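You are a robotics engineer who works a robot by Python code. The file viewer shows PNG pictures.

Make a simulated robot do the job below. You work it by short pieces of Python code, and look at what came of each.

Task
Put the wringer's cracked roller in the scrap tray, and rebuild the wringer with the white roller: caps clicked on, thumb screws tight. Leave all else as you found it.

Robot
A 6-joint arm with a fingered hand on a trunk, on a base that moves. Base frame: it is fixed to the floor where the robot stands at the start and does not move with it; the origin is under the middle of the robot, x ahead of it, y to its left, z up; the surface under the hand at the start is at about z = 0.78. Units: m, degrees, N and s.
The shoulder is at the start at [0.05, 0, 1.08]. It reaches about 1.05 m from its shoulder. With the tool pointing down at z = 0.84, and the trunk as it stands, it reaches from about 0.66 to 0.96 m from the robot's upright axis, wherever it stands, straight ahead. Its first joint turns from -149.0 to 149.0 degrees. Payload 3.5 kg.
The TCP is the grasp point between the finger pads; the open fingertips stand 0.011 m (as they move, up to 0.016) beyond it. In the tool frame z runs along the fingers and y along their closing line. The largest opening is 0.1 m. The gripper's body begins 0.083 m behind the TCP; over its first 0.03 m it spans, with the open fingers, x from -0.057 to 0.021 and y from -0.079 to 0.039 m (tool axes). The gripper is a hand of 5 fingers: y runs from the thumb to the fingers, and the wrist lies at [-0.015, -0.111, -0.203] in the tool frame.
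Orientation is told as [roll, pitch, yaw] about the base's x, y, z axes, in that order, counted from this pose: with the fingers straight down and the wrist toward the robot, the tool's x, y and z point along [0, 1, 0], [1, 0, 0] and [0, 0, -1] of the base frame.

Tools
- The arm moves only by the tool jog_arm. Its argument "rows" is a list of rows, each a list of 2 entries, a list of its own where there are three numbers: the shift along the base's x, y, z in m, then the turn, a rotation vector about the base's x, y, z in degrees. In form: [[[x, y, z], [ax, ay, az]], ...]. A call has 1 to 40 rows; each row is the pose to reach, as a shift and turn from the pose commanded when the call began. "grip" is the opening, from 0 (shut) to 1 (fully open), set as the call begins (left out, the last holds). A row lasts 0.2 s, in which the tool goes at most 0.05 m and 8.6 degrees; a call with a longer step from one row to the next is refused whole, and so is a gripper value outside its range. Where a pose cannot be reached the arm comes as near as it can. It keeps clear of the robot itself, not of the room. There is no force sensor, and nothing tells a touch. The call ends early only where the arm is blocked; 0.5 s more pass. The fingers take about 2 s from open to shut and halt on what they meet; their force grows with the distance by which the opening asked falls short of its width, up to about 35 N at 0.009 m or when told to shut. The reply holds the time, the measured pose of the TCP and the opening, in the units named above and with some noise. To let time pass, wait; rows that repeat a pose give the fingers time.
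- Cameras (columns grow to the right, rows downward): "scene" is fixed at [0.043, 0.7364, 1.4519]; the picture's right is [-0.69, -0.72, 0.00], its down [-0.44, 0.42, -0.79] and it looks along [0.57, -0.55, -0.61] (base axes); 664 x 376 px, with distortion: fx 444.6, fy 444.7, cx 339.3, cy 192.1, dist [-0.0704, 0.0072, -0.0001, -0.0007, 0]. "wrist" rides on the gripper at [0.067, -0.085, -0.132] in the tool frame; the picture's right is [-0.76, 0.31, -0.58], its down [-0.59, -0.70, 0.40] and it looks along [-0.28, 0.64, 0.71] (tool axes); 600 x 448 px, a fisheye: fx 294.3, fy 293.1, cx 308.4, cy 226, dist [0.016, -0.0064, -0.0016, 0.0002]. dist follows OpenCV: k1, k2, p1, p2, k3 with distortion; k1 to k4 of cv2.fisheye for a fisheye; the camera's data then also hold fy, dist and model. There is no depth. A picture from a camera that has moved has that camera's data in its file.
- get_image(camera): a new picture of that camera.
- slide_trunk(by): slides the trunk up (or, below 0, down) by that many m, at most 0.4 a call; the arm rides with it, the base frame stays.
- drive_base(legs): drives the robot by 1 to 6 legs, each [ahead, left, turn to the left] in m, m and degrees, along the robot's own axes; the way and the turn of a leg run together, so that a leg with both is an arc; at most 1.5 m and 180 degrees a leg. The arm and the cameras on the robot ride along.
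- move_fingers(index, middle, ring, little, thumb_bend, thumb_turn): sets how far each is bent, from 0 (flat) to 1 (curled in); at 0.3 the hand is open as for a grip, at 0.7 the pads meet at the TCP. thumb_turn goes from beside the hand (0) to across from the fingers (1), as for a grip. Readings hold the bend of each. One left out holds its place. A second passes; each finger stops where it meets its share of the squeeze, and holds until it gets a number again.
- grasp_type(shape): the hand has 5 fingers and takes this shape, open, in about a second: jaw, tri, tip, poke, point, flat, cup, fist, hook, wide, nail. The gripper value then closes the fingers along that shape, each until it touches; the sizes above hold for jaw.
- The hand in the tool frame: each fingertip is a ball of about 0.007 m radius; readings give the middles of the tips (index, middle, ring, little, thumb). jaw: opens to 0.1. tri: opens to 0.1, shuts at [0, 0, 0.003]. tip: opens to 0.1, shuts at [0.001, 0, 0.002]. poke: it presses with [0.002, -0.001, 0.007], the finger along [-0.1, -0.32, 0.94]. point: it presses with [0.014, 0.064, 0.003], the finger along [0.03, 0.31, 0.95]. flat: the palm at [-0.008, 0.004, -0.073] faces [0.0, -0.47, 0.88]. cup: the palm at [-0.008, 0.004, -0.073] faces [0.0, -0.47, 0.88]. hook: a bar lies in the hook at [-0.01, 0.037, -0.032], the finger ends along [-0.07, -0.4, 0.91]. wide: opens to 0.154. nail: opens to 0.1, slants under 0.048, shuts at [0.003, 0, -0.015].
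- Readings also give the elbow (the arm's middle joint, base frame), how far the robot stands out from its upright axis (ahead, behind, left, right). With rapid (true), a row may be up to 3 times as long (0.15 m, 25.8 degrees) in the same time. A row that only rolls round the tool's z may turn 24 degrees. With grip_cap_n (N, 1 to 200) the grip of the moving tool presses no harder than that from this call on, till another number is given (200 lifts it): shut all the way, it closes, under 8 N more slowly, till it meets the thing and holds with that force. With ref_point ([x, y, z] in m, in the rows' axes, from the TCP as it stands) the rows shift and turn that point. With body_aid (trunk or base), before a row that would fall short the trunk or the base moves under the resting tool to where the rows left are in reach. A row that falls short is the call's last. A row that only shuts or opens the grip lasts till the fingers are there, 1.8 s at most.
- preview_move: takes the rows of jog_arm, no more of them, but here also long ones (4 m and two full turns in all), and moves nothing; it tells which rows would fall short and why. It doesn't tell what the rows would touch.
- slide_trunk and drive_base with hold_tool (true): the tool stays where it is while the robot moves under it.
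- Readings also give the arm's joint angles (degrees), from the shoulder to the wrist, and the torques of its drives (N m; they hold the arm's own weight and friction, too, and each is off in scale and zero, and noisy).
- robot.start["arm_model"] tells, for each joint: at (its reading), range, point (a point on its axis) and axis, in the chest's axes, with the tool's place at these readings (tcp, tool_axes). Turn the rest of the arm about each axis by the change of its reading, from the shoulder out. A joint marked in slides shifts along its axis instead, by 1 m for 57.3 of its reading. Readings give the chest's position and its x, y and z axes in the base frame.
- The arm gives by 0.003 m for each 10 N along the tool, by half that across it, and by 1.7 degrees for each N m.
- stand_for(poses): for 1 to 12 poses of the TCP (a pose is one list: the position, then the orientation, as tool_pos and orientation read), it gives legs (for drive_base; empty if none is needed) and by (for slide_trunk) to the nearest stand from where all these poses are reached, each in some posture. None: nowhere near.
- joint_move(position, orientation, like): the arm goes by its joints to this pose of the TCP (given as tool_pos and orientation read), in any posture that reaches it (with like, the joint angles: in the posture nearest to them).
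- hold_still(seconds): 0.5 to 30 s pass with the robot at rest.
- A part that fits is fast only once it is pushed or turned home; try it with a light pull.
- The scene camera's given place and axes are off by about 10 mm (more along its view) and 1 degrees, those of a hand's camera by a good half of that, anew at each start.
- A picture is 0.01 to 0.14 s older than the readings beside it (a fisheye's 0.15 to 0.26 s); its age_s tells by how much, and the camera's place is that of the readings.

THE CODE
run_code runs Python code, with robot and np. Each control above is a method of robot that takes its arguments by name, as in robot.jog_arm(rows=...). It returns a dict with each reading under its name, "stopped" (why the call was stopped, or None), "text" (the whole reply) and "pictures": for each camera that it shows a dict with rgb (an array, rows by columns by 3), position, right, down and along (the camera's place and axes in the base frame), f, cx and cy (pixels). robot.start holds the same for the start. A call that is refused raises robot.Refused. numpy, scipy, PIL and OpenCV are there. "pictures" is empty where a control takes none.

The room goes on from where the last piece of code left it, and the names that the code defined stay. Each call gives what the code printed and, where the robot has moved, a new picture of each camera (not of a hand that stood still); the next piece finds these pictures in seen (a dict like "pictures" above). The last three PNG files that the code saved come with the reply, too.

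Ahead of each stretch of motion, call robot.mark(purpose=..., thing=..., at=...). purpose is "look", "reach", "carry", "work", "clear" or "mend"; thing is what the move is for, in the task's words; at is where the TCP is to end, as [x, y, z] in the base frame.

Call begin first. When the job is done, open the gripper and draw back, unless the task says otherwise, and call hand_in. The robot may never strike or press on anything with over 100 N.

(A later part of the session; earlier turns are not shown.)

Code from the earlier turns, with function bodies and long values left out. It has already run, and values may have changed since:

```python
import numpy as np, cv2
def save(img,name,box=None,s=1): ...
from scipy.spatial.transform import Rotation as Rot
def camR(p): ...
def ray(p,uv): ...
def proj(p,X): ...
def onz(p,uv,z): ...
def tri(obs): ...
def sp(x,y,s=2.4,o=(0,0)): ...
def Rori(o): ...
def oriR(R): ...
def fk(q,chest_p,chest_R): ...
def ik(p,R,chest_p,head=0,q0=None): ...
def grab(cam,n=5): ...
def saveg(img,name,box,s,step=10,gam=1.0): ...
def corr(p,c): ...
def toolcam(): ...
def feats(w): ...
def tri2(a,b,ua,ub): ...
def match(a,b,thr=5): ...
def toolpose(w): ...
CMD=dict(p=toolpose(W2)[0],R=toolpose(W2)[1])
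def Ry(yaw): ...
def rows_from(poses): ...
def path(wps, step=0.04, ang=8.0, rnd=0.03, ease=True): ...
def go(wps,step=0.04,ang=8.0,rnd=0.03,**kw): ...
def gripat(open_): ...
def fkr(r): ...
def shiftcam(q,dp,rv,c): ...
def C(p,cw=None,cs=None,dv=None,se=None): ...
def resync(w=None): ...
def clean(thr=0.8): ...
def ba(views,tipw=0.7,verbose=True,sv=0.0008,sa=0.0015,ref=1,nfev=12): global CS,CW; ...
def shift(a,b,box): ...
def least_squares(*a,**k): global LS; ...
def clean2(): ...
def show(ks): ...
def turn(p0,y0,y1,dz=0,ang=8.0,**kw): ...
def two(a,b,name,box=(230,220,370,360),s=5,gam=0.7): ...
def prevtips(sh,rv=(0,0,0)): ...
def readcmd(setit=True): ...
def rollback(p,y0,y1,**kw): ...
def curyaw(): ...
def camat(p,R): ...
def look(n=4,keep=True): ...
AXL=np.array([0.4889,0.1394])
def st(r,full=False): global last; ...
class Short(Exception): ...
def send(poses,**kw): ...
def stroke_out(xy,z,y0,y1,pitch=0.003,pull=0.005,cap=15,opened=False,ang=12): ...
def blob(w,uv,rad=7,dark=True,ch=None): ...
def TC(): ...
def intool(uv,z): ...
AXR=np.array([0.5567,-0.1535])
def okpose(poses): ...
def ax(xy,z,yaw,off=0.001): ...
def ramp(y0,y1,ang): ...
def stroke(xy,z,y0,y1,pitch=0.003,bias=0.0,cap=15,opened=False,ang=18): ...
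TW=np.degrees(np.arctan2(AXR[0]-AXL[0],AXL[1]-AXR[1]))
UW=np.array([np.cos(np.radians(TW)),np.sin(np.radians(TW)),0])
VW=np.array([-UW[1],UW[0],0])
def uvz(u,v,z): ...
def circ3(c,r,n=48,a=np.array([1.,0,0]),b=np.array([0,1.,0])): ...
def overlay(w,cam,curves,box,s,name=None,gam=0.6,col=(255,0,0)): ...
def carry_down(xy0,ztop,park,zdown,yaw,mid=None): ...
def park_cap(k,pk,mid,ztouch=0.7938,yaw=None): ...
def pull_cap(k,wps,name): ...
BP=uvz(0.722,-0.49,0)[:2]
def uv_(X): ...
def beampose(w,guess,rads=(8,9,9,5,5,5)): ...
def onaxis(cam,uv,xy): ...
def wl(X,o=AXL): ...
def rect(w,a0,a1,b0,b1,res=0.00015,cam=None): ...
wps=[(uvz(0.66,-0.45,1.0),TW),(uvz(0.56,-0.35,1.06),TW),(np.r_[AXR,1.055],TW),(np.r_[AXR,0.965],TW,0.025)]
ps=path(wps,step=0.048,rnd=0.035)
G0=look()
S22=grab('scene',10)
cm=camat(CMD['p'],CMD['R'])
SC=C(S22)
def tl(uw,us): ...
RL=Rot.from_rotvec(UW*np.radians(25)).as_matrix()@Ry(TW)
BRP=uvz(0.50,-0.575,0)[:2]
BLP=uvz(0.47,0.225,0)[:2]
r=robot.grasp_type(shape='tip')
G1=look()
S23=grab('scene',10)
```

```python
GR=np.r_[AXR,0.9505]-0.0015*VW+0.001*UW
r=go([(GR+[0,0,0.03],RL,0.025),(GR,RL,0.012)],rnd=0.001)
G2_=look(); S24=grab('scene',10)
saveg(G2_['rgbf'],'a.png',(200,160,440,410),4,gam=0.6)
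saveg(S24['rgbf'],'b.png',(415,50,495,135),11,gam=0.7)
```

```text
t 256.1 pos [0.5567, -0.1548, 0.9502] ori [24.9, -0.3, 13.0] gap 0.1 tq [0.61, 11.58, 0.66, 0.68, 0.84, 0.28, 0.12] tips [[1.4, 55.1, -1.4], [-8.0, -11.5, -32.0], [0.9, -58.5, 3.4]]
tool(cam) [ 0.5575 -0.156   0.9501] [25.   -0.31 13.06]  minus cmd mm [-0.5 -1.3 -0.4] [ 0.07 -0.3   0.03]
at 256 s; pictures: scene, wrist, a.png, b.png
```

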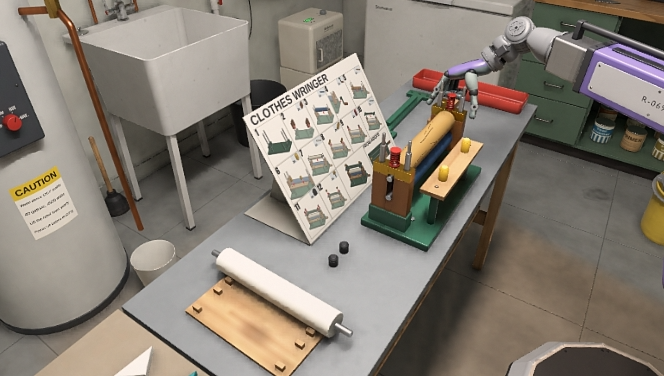

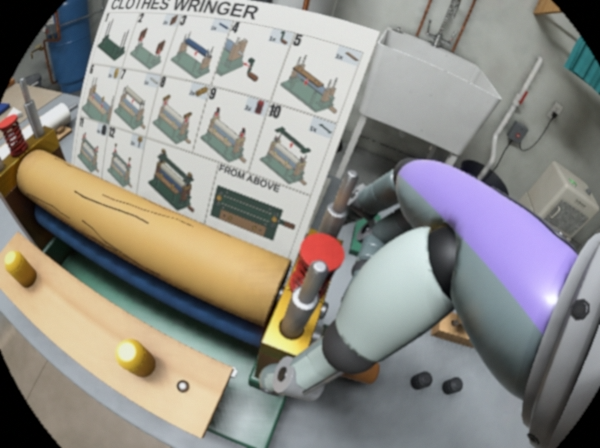

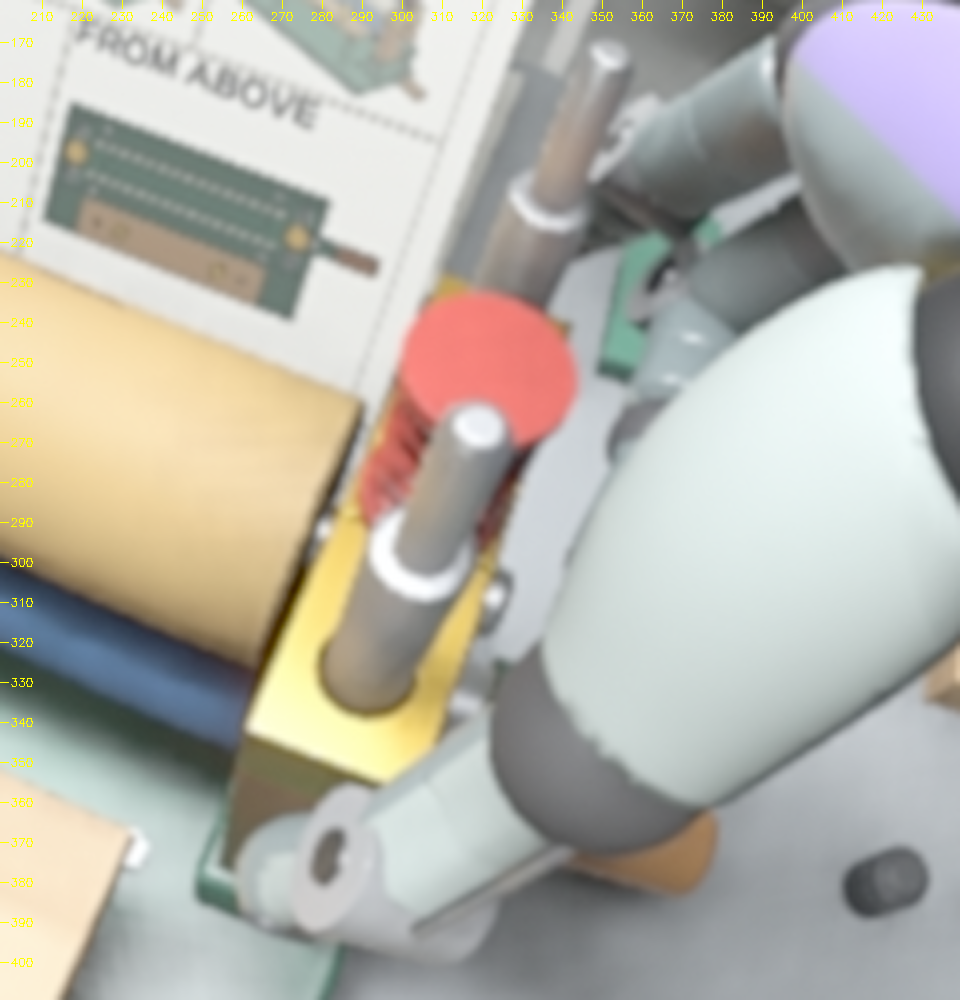

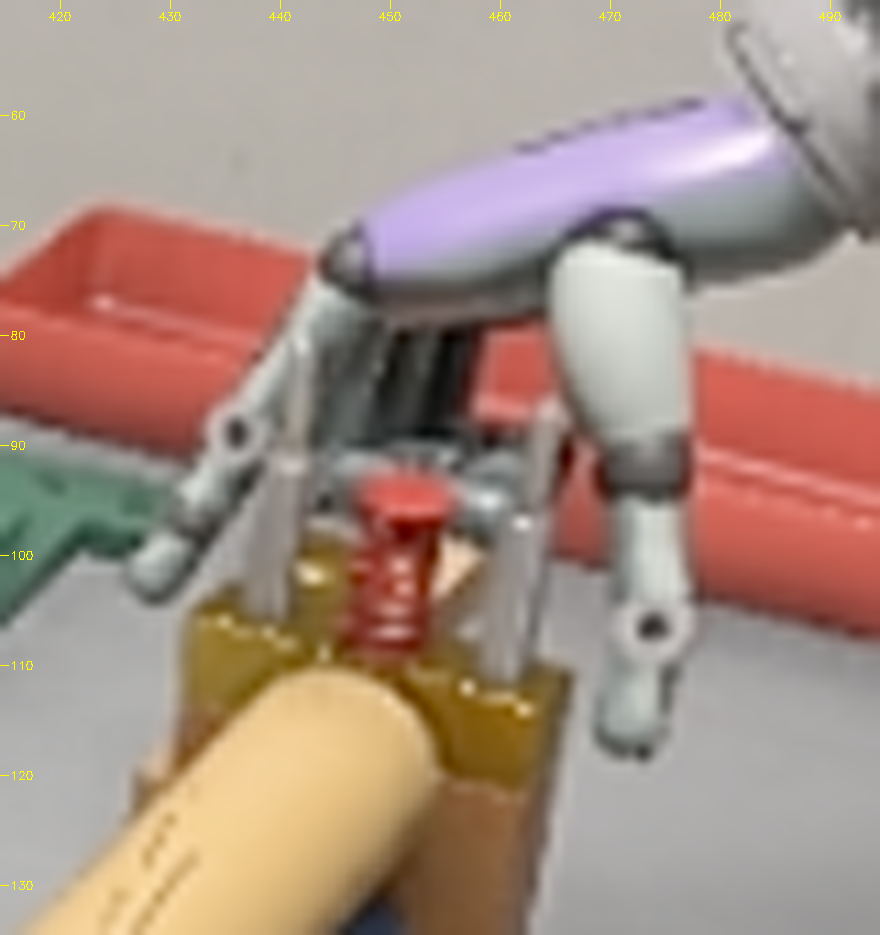

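```python
robot.mark(purpose='carry',thing='right bearing block with its spring',at=[BRP[0],BRP[1],0.795])
send([(CMD['p'],CMD['R'])],grip=0.0,grip_cap_n=16)
G3=look(); BLK={'R':dict(p=GR.copy(),open=G2_,grip=G3)}
r=send([(GR+[0,0,d],RL) for d in (0.002,0.006,0.012,0.019,0.026,0.03)])
G4=look(); S25=grab('scene',10)
two(G3,G4,'a.png',box=(230,160,400,400),s=4,gam=0.6)
saveg(S25['rgbf'],'b.png',(415,40,495,135),10,gam=0.7)
```

```text
t 257.5 pos [0.5583, -0.1559, 0.9505] ori [24.8, -0.1, 13.0] gap 0.0825 tq [0.0, 11.06, 0.84, 0.37, 0.96, 0.33, 0.08] tips [[0.7, 46.1, 2.8], [-7.6, -13.3, -34.7], [0.0, -47.9, 2.9]]
tool(cam) [ 0.5581 -0.1559  0.9507] [24.93 -0.33 13.05]  minus cmd mm [ 0.1 -1.1  0.2] [ 0.01 -0.34  0.02]
t 259.0 pos [0.5565, -0.1544, 0.9796] ori [24.7, -0.1, 13.0] gap 0.0787 tq [0.81, 12.57, 0.82, 1.01, 1.26, -0.01, 0.15] tips [[0.2, 44.9, 2.1], [-8.5, -15.8, -48.1], [0.0, -47.9, 2.9]]
tool(cam) [ 0.5581 -0.1548  0.9787] [24.83 -0.26 13.05]  minus cmd mm [ 0.  -0.1 -1.8] [-0.1  -0.29  0.02]
at 259 s; pictures: scene, wrist, a.png, b.png
```

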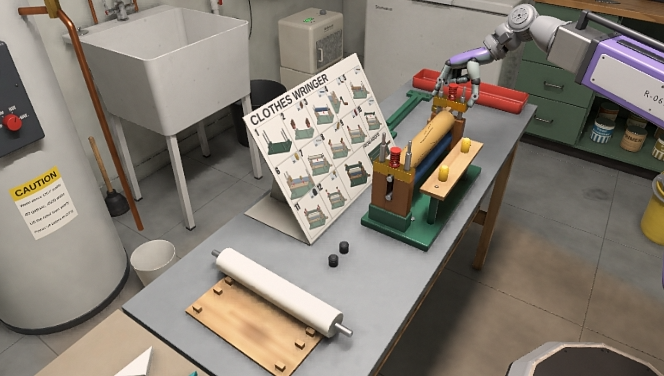

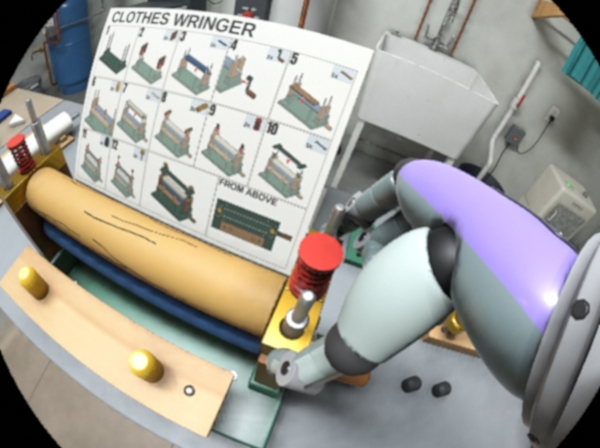

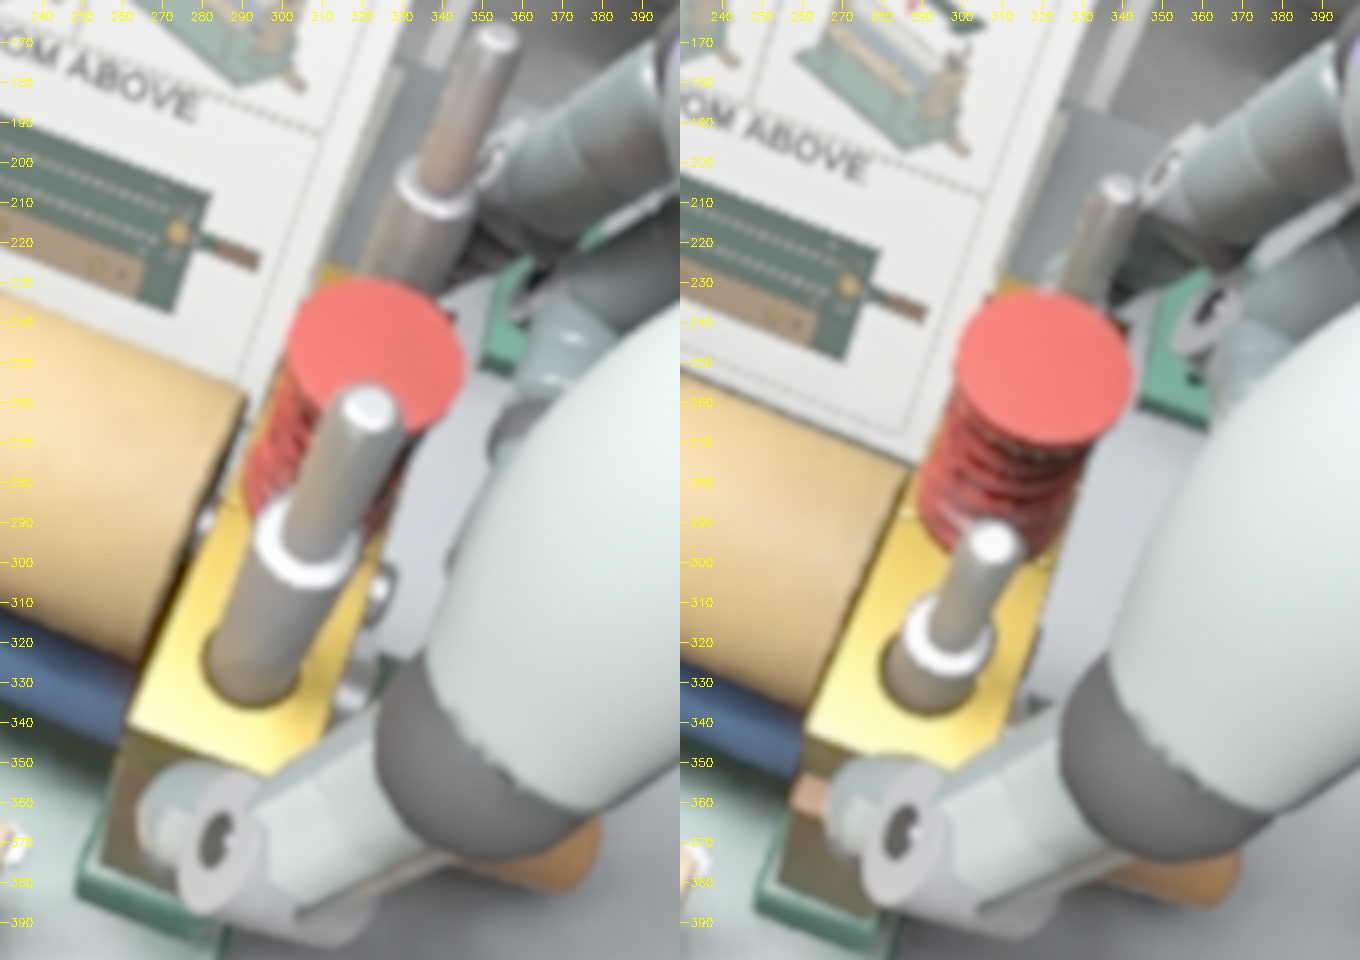

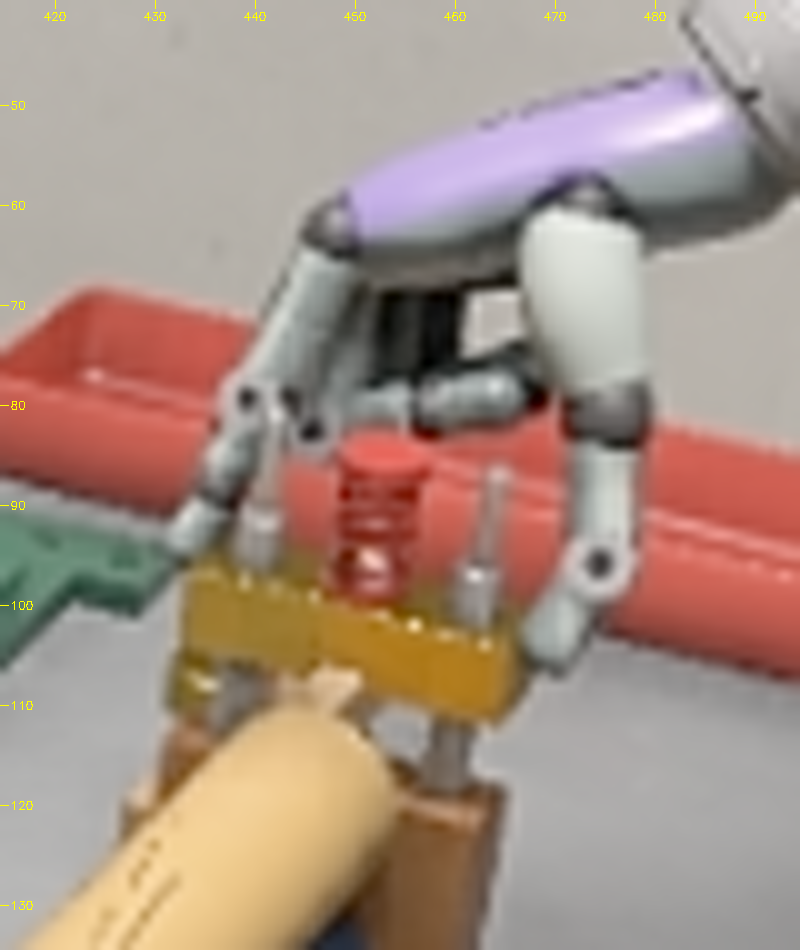

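```python
BLK['R']['mid']=G4
r=go([(GR+[0,0,0.097],RL)],step=0.014)
G5=look(); S26=grab('scene',10); BLK['R']['up']=G5; BLK['R']['upS']=S26
two(G4,G5,'a.png',box=(230,160,400,400),s=4,gam=0.6)
saveg(S26['rgbf'],'b.png',(415,20,495,125),9,gam=0.7)
```

```text
t 260.6 pos [0.559, -0.1552, 1.0473] ori [24.8, 0.0, 13.0] gap 0.0773 tq [0.18, 12.74, 0.7, 8.67, 1.36, 0.55, 0.25] tips [[0.2, 44.9, 2.1], [-8.5, -15.8, -48.1], [0.0, -47.9, 2.9]]
tool(cam) [ 0.5586 -0.1537  1.0481] [24.82 -0.23 13.  ]  minus cmd mm [0.6 1.  0.6] [-0.13 -0.27 -0.04]
at 261 s; pictures: scene, wrist, a.png, b.png
```

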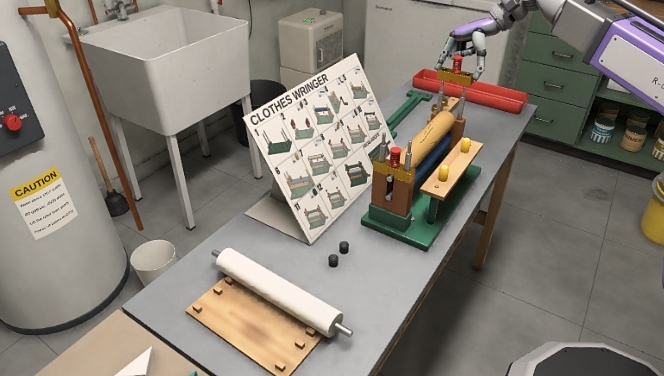

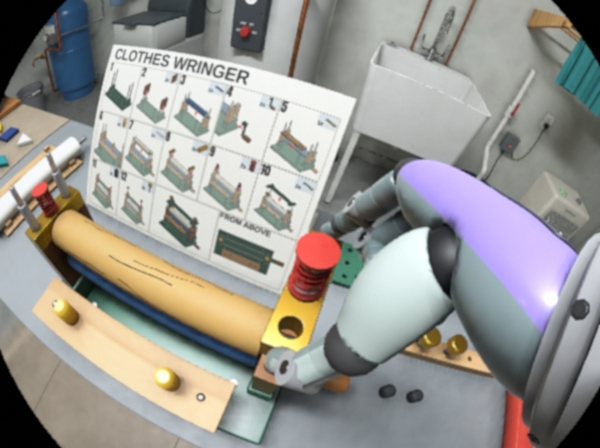

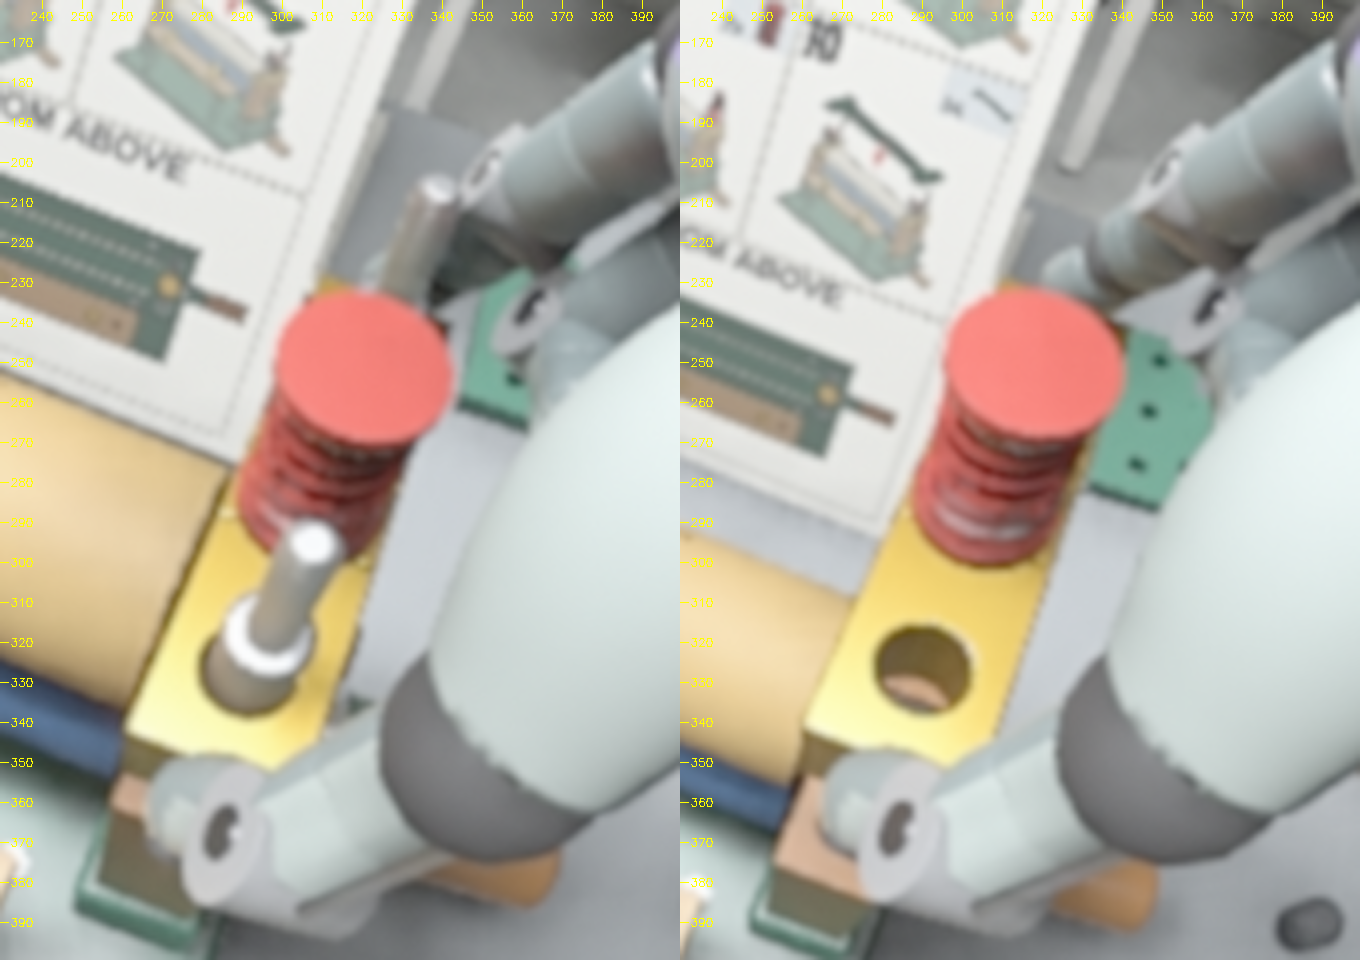

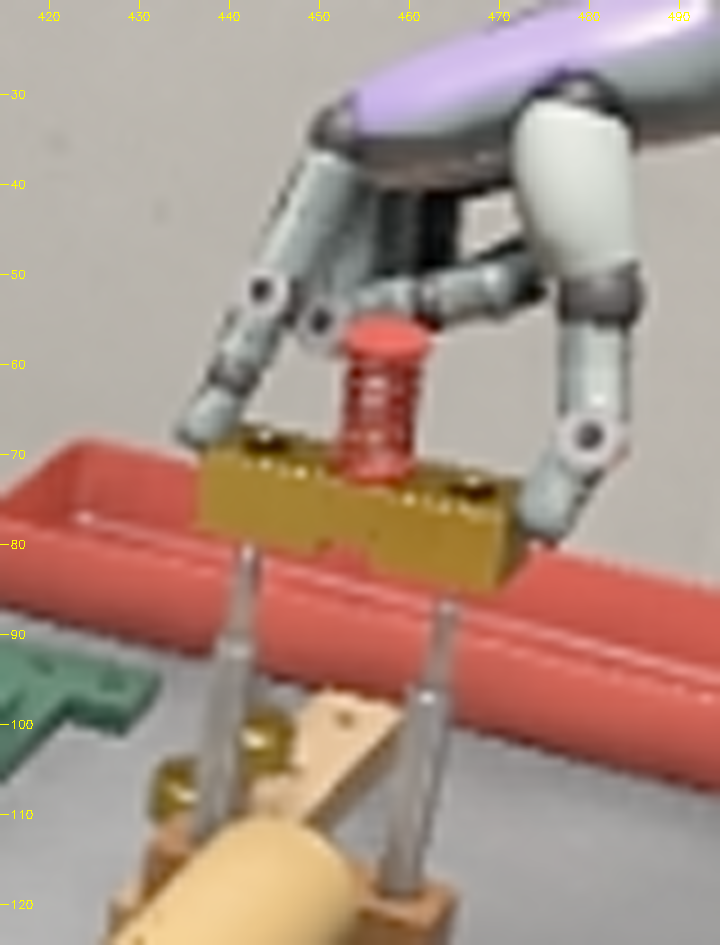

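```python
wps=[(uvz(0.505,-0.42,1.055),RL,0.035),(np.r_[BRP,0.93],RL,0.035),(np.r_[BRP,0.806],RL,0.028),(np.r_[BRP,0.7947],RL,0.004)]
ps=path(wps,rnd=0.06); print(okpose(ps))
send(ps)
G6=look()
two(G5,G6,'a.png',box=(230,160,400,400),s=4,gam=0.6)
```

```text
(True, 'every row is in reach')
t 264.5 pos [0.621, -0.4439, 0.801] ori [25.1, -0.6, 12.9] gap 0.0782 tq [-0.03, 6.45, 1.01, -5.32, -1.07, -0.47, -0.08] tips [[1.5, 44.3, 2.7], [-7.9, -16.0, -49.1], [0.4, -48.5, 2.7]]
tool(cam) [ 0.6227 -0.4433  0.8011] [25.1  -0.79 12.93]  minus cmd mm [ 1.5 -2.   6.4] [ 0.27 -0.75 -0.1 ]
at 265 s; pictures: scene, wrist, a.png
```

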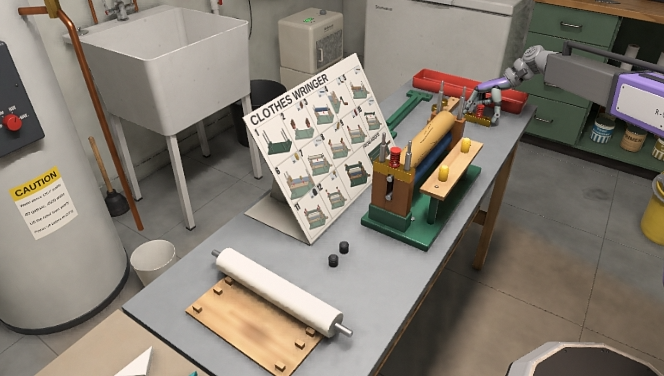

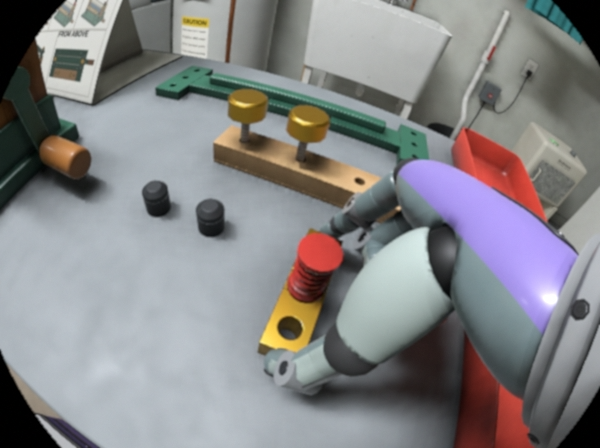

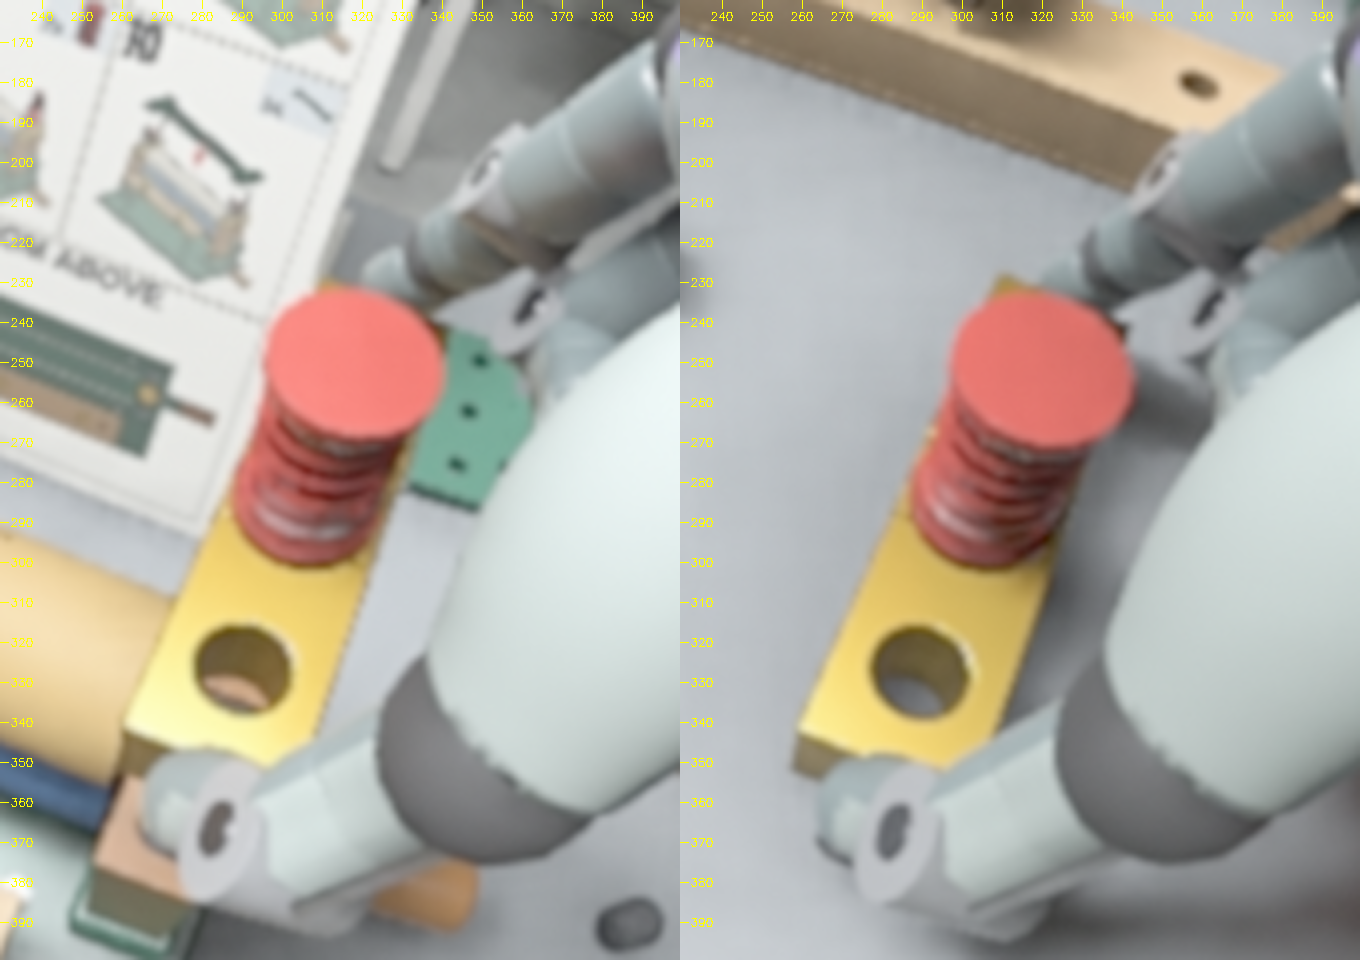

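```python
robot.mark(purpose='clear',thing='right bearing block',at=[BRP[0],BRP[1],0.87])
send([(np.r_[BRP,0.7995],RL)])
send([(CMD['p'],CMD['R'])],grip=1.0)
G7=look(); BLK['R']['rel']=G7; BLK['R']['park']=CMD['p'].copy()
GL=np.r_[AXL,0.9495]-0.0015*VW+0.001*UW
robot.mark(purpose='reach',thing='left bearing block',at=list(GL))
wps=[(np.r_[BRP,0.875],RL,0.025),(uvz(0.53,-0.45,1.04),RL),(uvz(0.54,-0.33,1.085),RL),(uvz(0.54,-0.08,1.085),RL),(GL+[0,0,0.115],RL),(GL+[0,0,0.03],RL,0.03),(GL+[0,0,0.008],RL,0.012)]
ps=path(wps,step=0.048,rnd=0.03); print(okpose(ps))
send(ps)
H0=look(); S27=grab('scene',10)
two(G7,H0,'a.png',box=(230,160,400,400),s=4,gam=0.6)
saveg(S27['rgbf'],'b.png',(360,100,450,200),10,gam=0.7)
```

```text
t 265.2 pos [0.6209, -0.4425, 0.8022] ori [25.1, -0.5, 12.8] gap 0.0783 tq [0.04, 11.23, 1.08, -7.47, 0.07, -0.51, 0.21] tips [[0.2, 44.0, 3.3], [-7.9, -16.0, -49.1], [-0.1, -49.0, 3.6]]
t 267.6 pos [0.6215, -0.4419, 0.7999] ori [25.2, -0.1, 12.9] gap 0.1 tq [0.16, 13.67, 0.76, -7.25, 0.9, -0.15, 0.18] tips [[0.8, 56.8, -1.6], [-9.7, -12.1, -33.2], [0.6, -56.9, 3.2]]
tool(cam) [ 0.6215 -0.4413  0.7987] [25.16 -0.   12.92]  minus cmd mm [ 0.3  0.1 -0.8] [ 0.16  0.04 -0.11]
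(True, 'every row is in reach')
t 273.5 pos [0.4896, 0.1377, 0.9571] ori [25.1, -0.1, 12.9] gap 0.1 tq [0.41, 10.18, 0.87, 1.82, 0.55, 0.58, 0.11] tips [[0.8, 56.8, -1.6], [-9.7, -12.1, -33.2], [0.6, -56.9, 3.2]]
tool(cam) [0.4893 0.1382 0.9567] [25.18 -0.   12.96]  minus cmd mm [-0.9  0.1 -0.8] [ 0.18  0.04 -0.07]
at 274 s; pictures: scene, wrist, a.png, b.png
```

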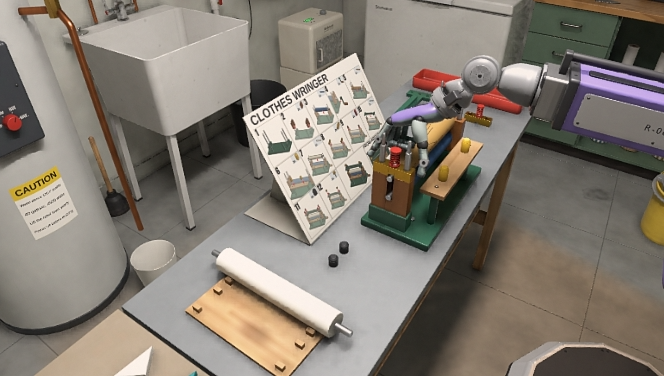

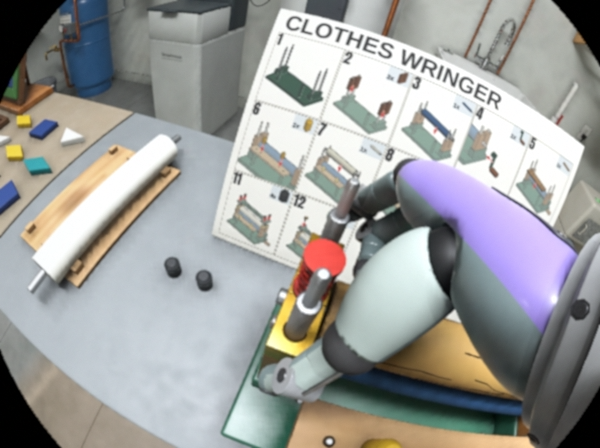

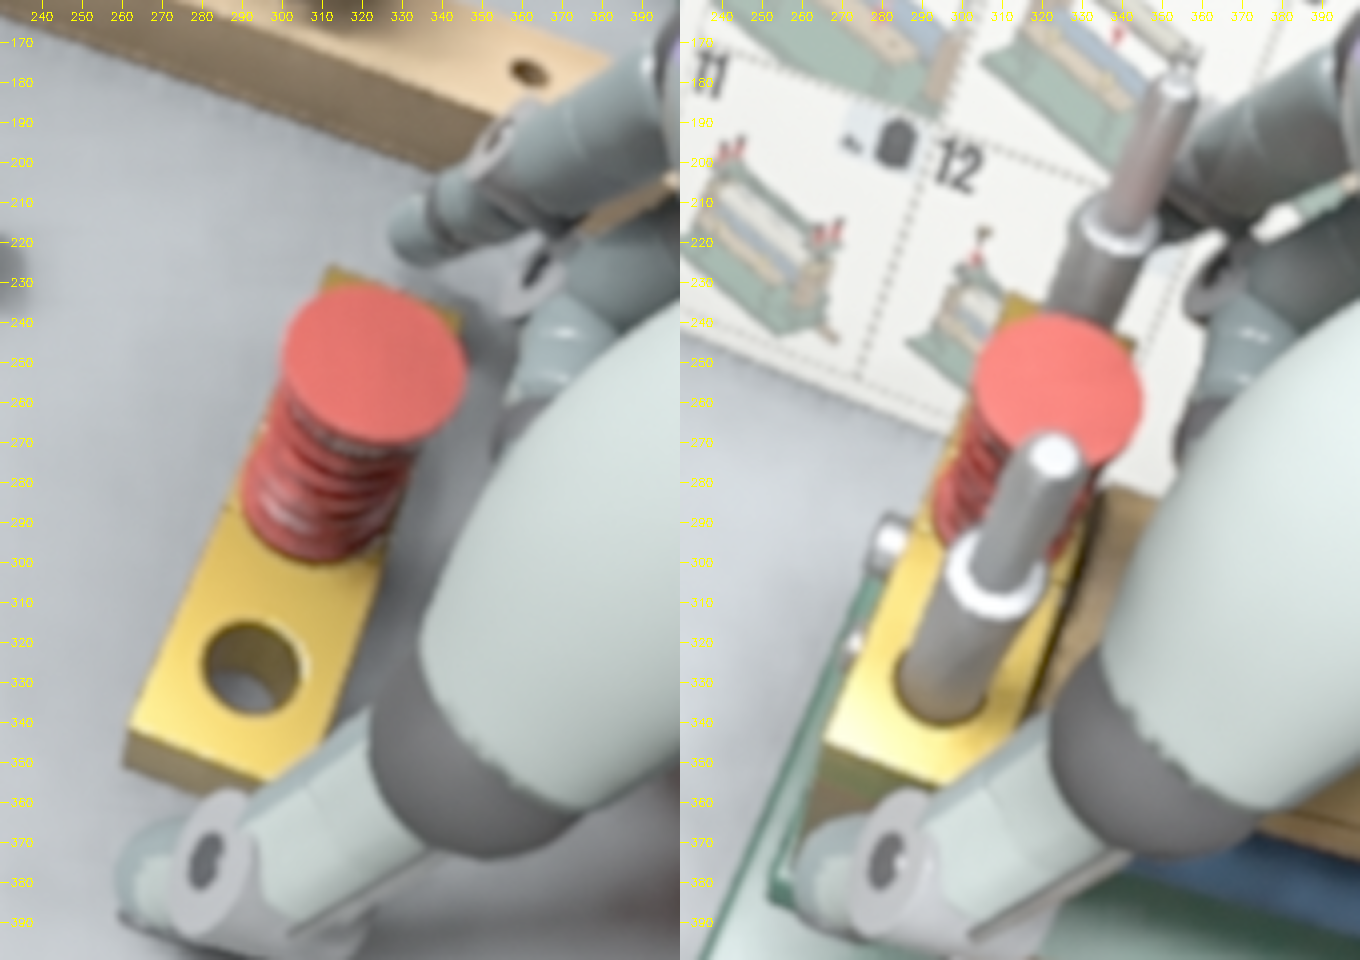

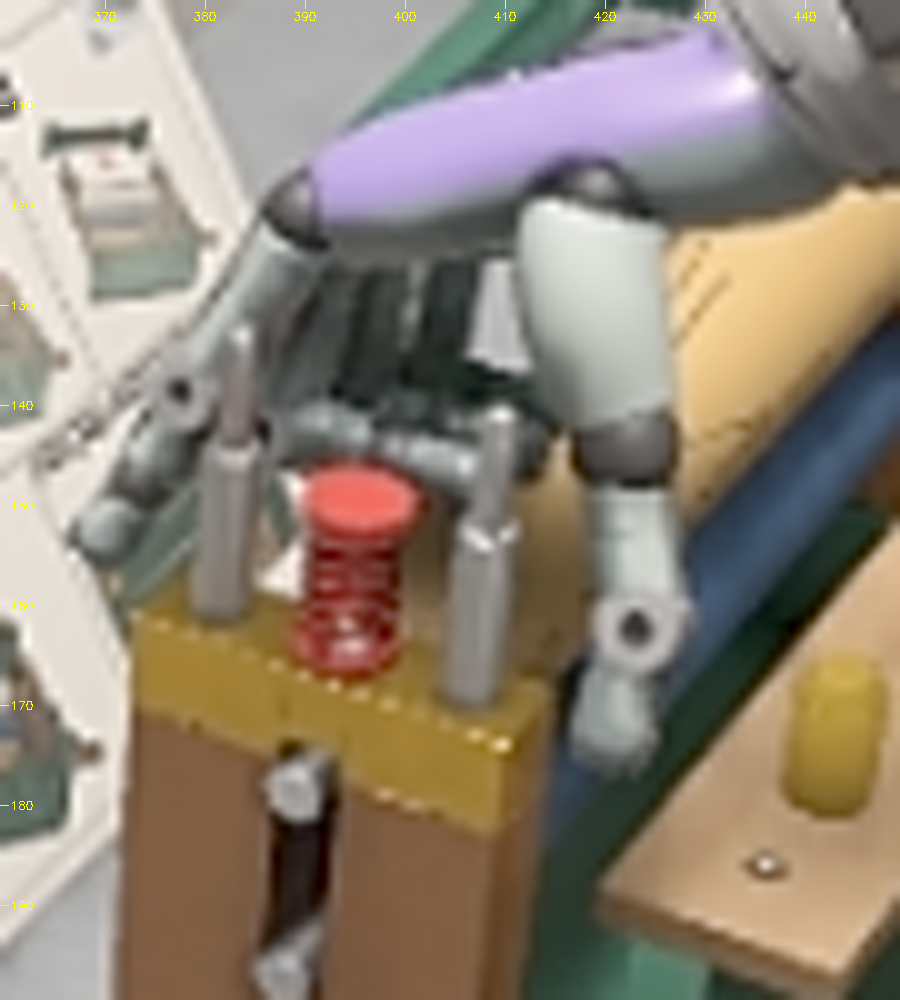

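```python
BLP=uvz(0.465,0.21,0)[:2]
send([(GL+[0,0,0.003],RL),(GL,RL)])
H1_=look()
assert abs(last['tool_pos'][2]-GL[2])<0.0025
robot.mark(purpose='carry',thing='left bearing block with its spring',at=[BLP[0],BLP[1],0.80])
send([(CMD['p'],CMD['R'])],grip=0.0,grip_cap_n=16)
H2_=look(); BLK['L']=dict(p=GL.copy(),open=H1_,grip=H2_)
r=send([(GL+[0,0,d],RL) for d in (0.002,0.006,0.012,0.02,0.03,0.041,0.053,0.066,0.079,0.091,0.098)])
H3_=look(); S28=grab('scene',10); BLK['L']['up']=H3_; BLK['L']['upS']=S28
two(H2_,H3_,'a.png',box=(230,160,400,400),s=4,gam=0.6)
saveg(S28['rgbf'],'b.png',(360,70,450,200),8,gam=0.7)
```

```text
t 274.2 pos [0.4903, 0.1371, 0.9491] ori [25.1, 0.0, 12.9] gap 0.1 tq [0.04, 10.31, 0.81, 0.96, 0.53, 0.74, 0.15] tips [[0.8, 56.8, -1.6], [-9.7, -12.1, -33.2], [0.6, -56.9, 3.2]]
tool(cam) [0.4899 0.138  0.9481] [25.02  0.07 12.94]  minus cmd mm [-0.4 -0.2 -1.4] [ 0.    0.07 -0.09]
t 275.6 pos [0.4887, 0.1366, 0.9492] ori [25.1, -0.1, 12.9] gap 0.0833 tq [0.56, 10.61, 1.33, 2.06, 0.36, 0.78, 0.2] tips [[1.3, 47.6, 2.7], [-8.3, -12.8, -35.2], [0.0, -47.3, 2.2]]
tool(cam) [0.4897 0.1381 0.9488] [25.01 -0.   12.93]  minus cmd mm [-0.5 -0.1 -0.7] [ 0.01  0.   -0.11]
t 278.3 pos [0.4881, 0.1399, 1.0468] ori [25.1, 0.0, 12.9] gap 0.0822 tq [0.19, 10.88, 0.49, 9.0, 0.77, 1.15, 0.16] tips [[1.5, 46.9, 2.4], [-7.5, -16.3, -48.8], [-0.3, -45.9, 3.4]]
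tool(cam) [0.4883 0.1394 1.0466] [25.   -0.04 12.95]  minus cmd mm [-1.9  1.2 -0.9] [ 0.01 -0.04 -0.08]
at 278 s; pictures: scene, wrist, a.png, b.png
```

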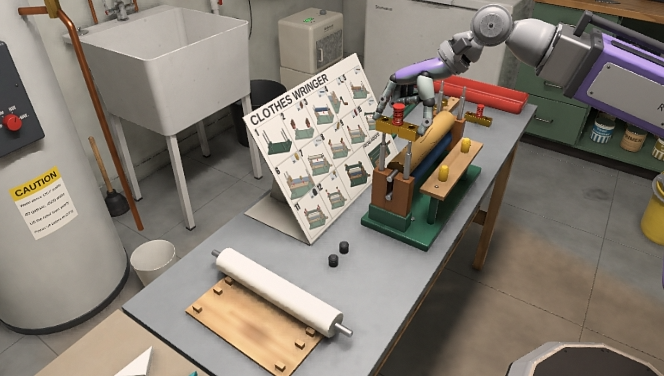

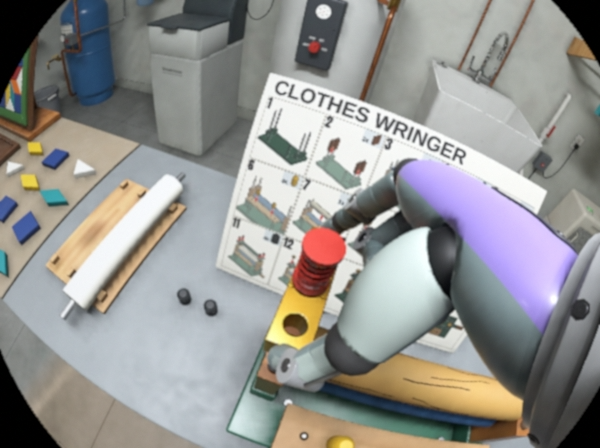

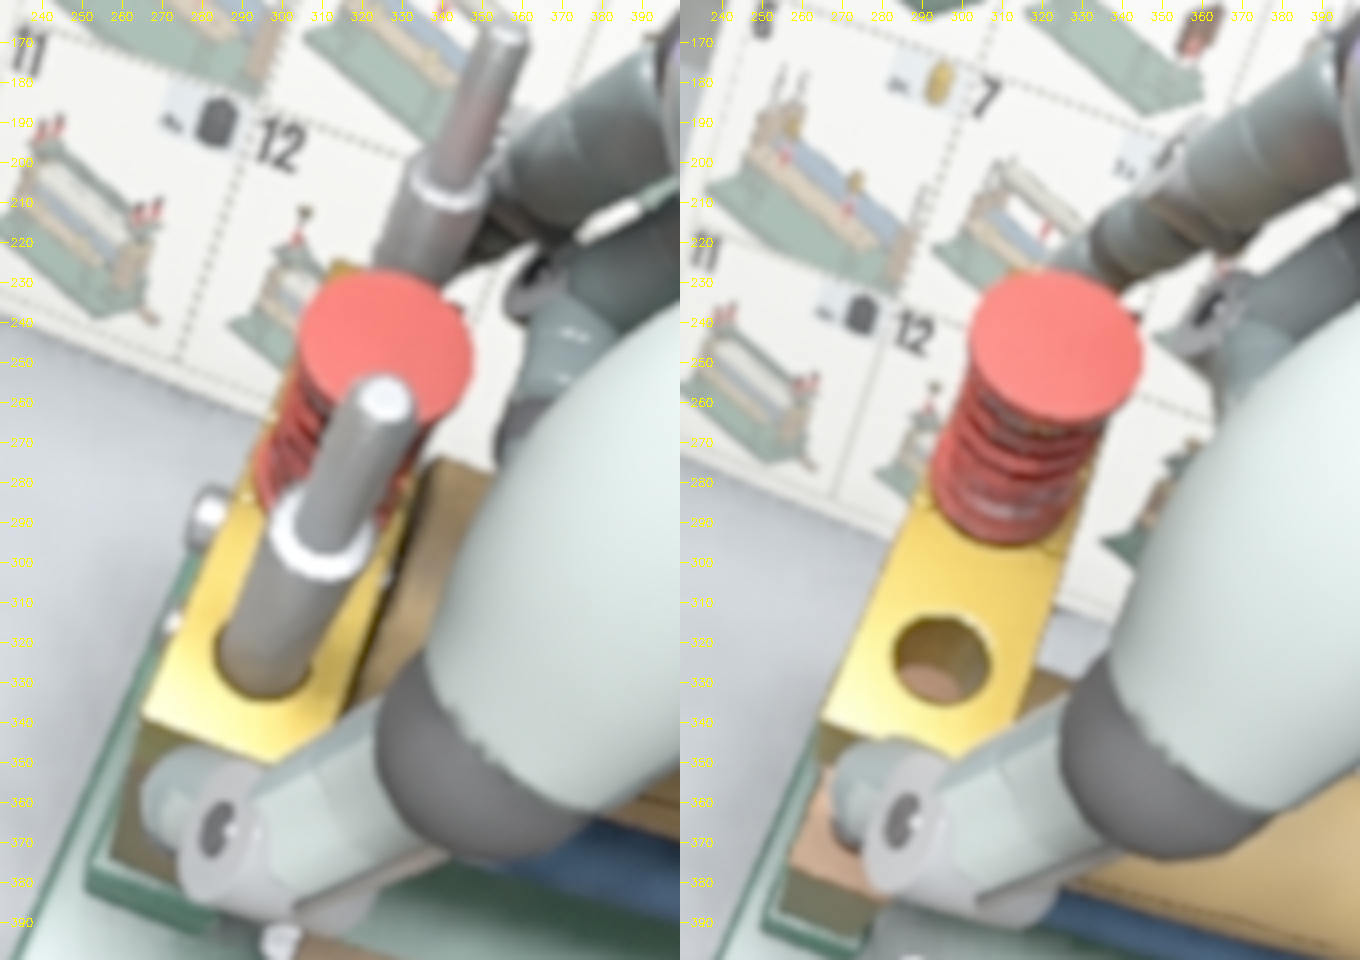

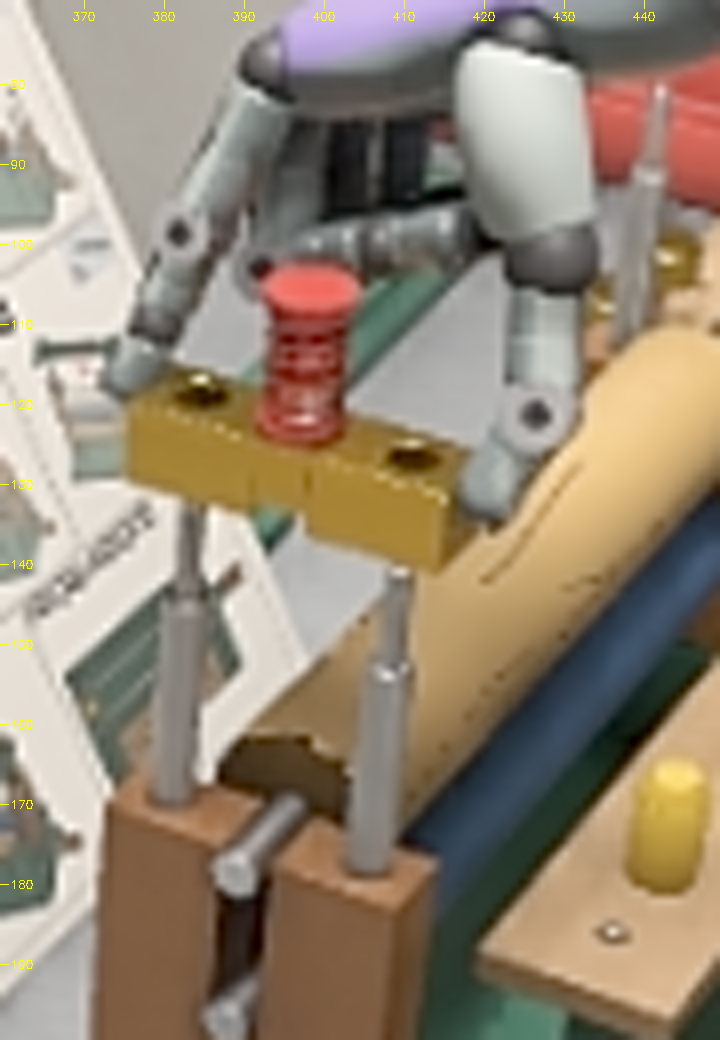

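```python
wps=[(uvz(0.485,0.14,1.055),RL,0.035),(np.r_[BLP,0.96],RL,0.035),(np.r_[BLP,0.808],RL,0.028),(np.r_[BLP,0.7975],RL,0.004)]
ps=path(wps,rnd=0.05); print(okpose(ps))
send(ps)
H4_=look()
two(H3_,H4_,'a.png',box=(230,160,400,400),s=4,gam=0.6)
```

```text
(True, 'every row is in reach')
t 282.1 pos [0.4022, 0.3128, 0.8014] ori [25.2, -0.4, 12.9] gap 0.0816 tq [0.38, 6.95, 0.5, -5.13, -0.02, -0.1, 0.12] tips [[2.1, 46.6, 1.5], [-7.5, -16.3, -48.8], [0.8, -46.2, 3.2]]
tool(cam) [0.4027 0.3117 0.8004] [25.04 -0.43 12.95]  minus cmd mm [ 0.1 -1.7  2.9] [ 0.14 -0.41 -0.08]
at 282 s; pictures: scene, wrist, a.png
```

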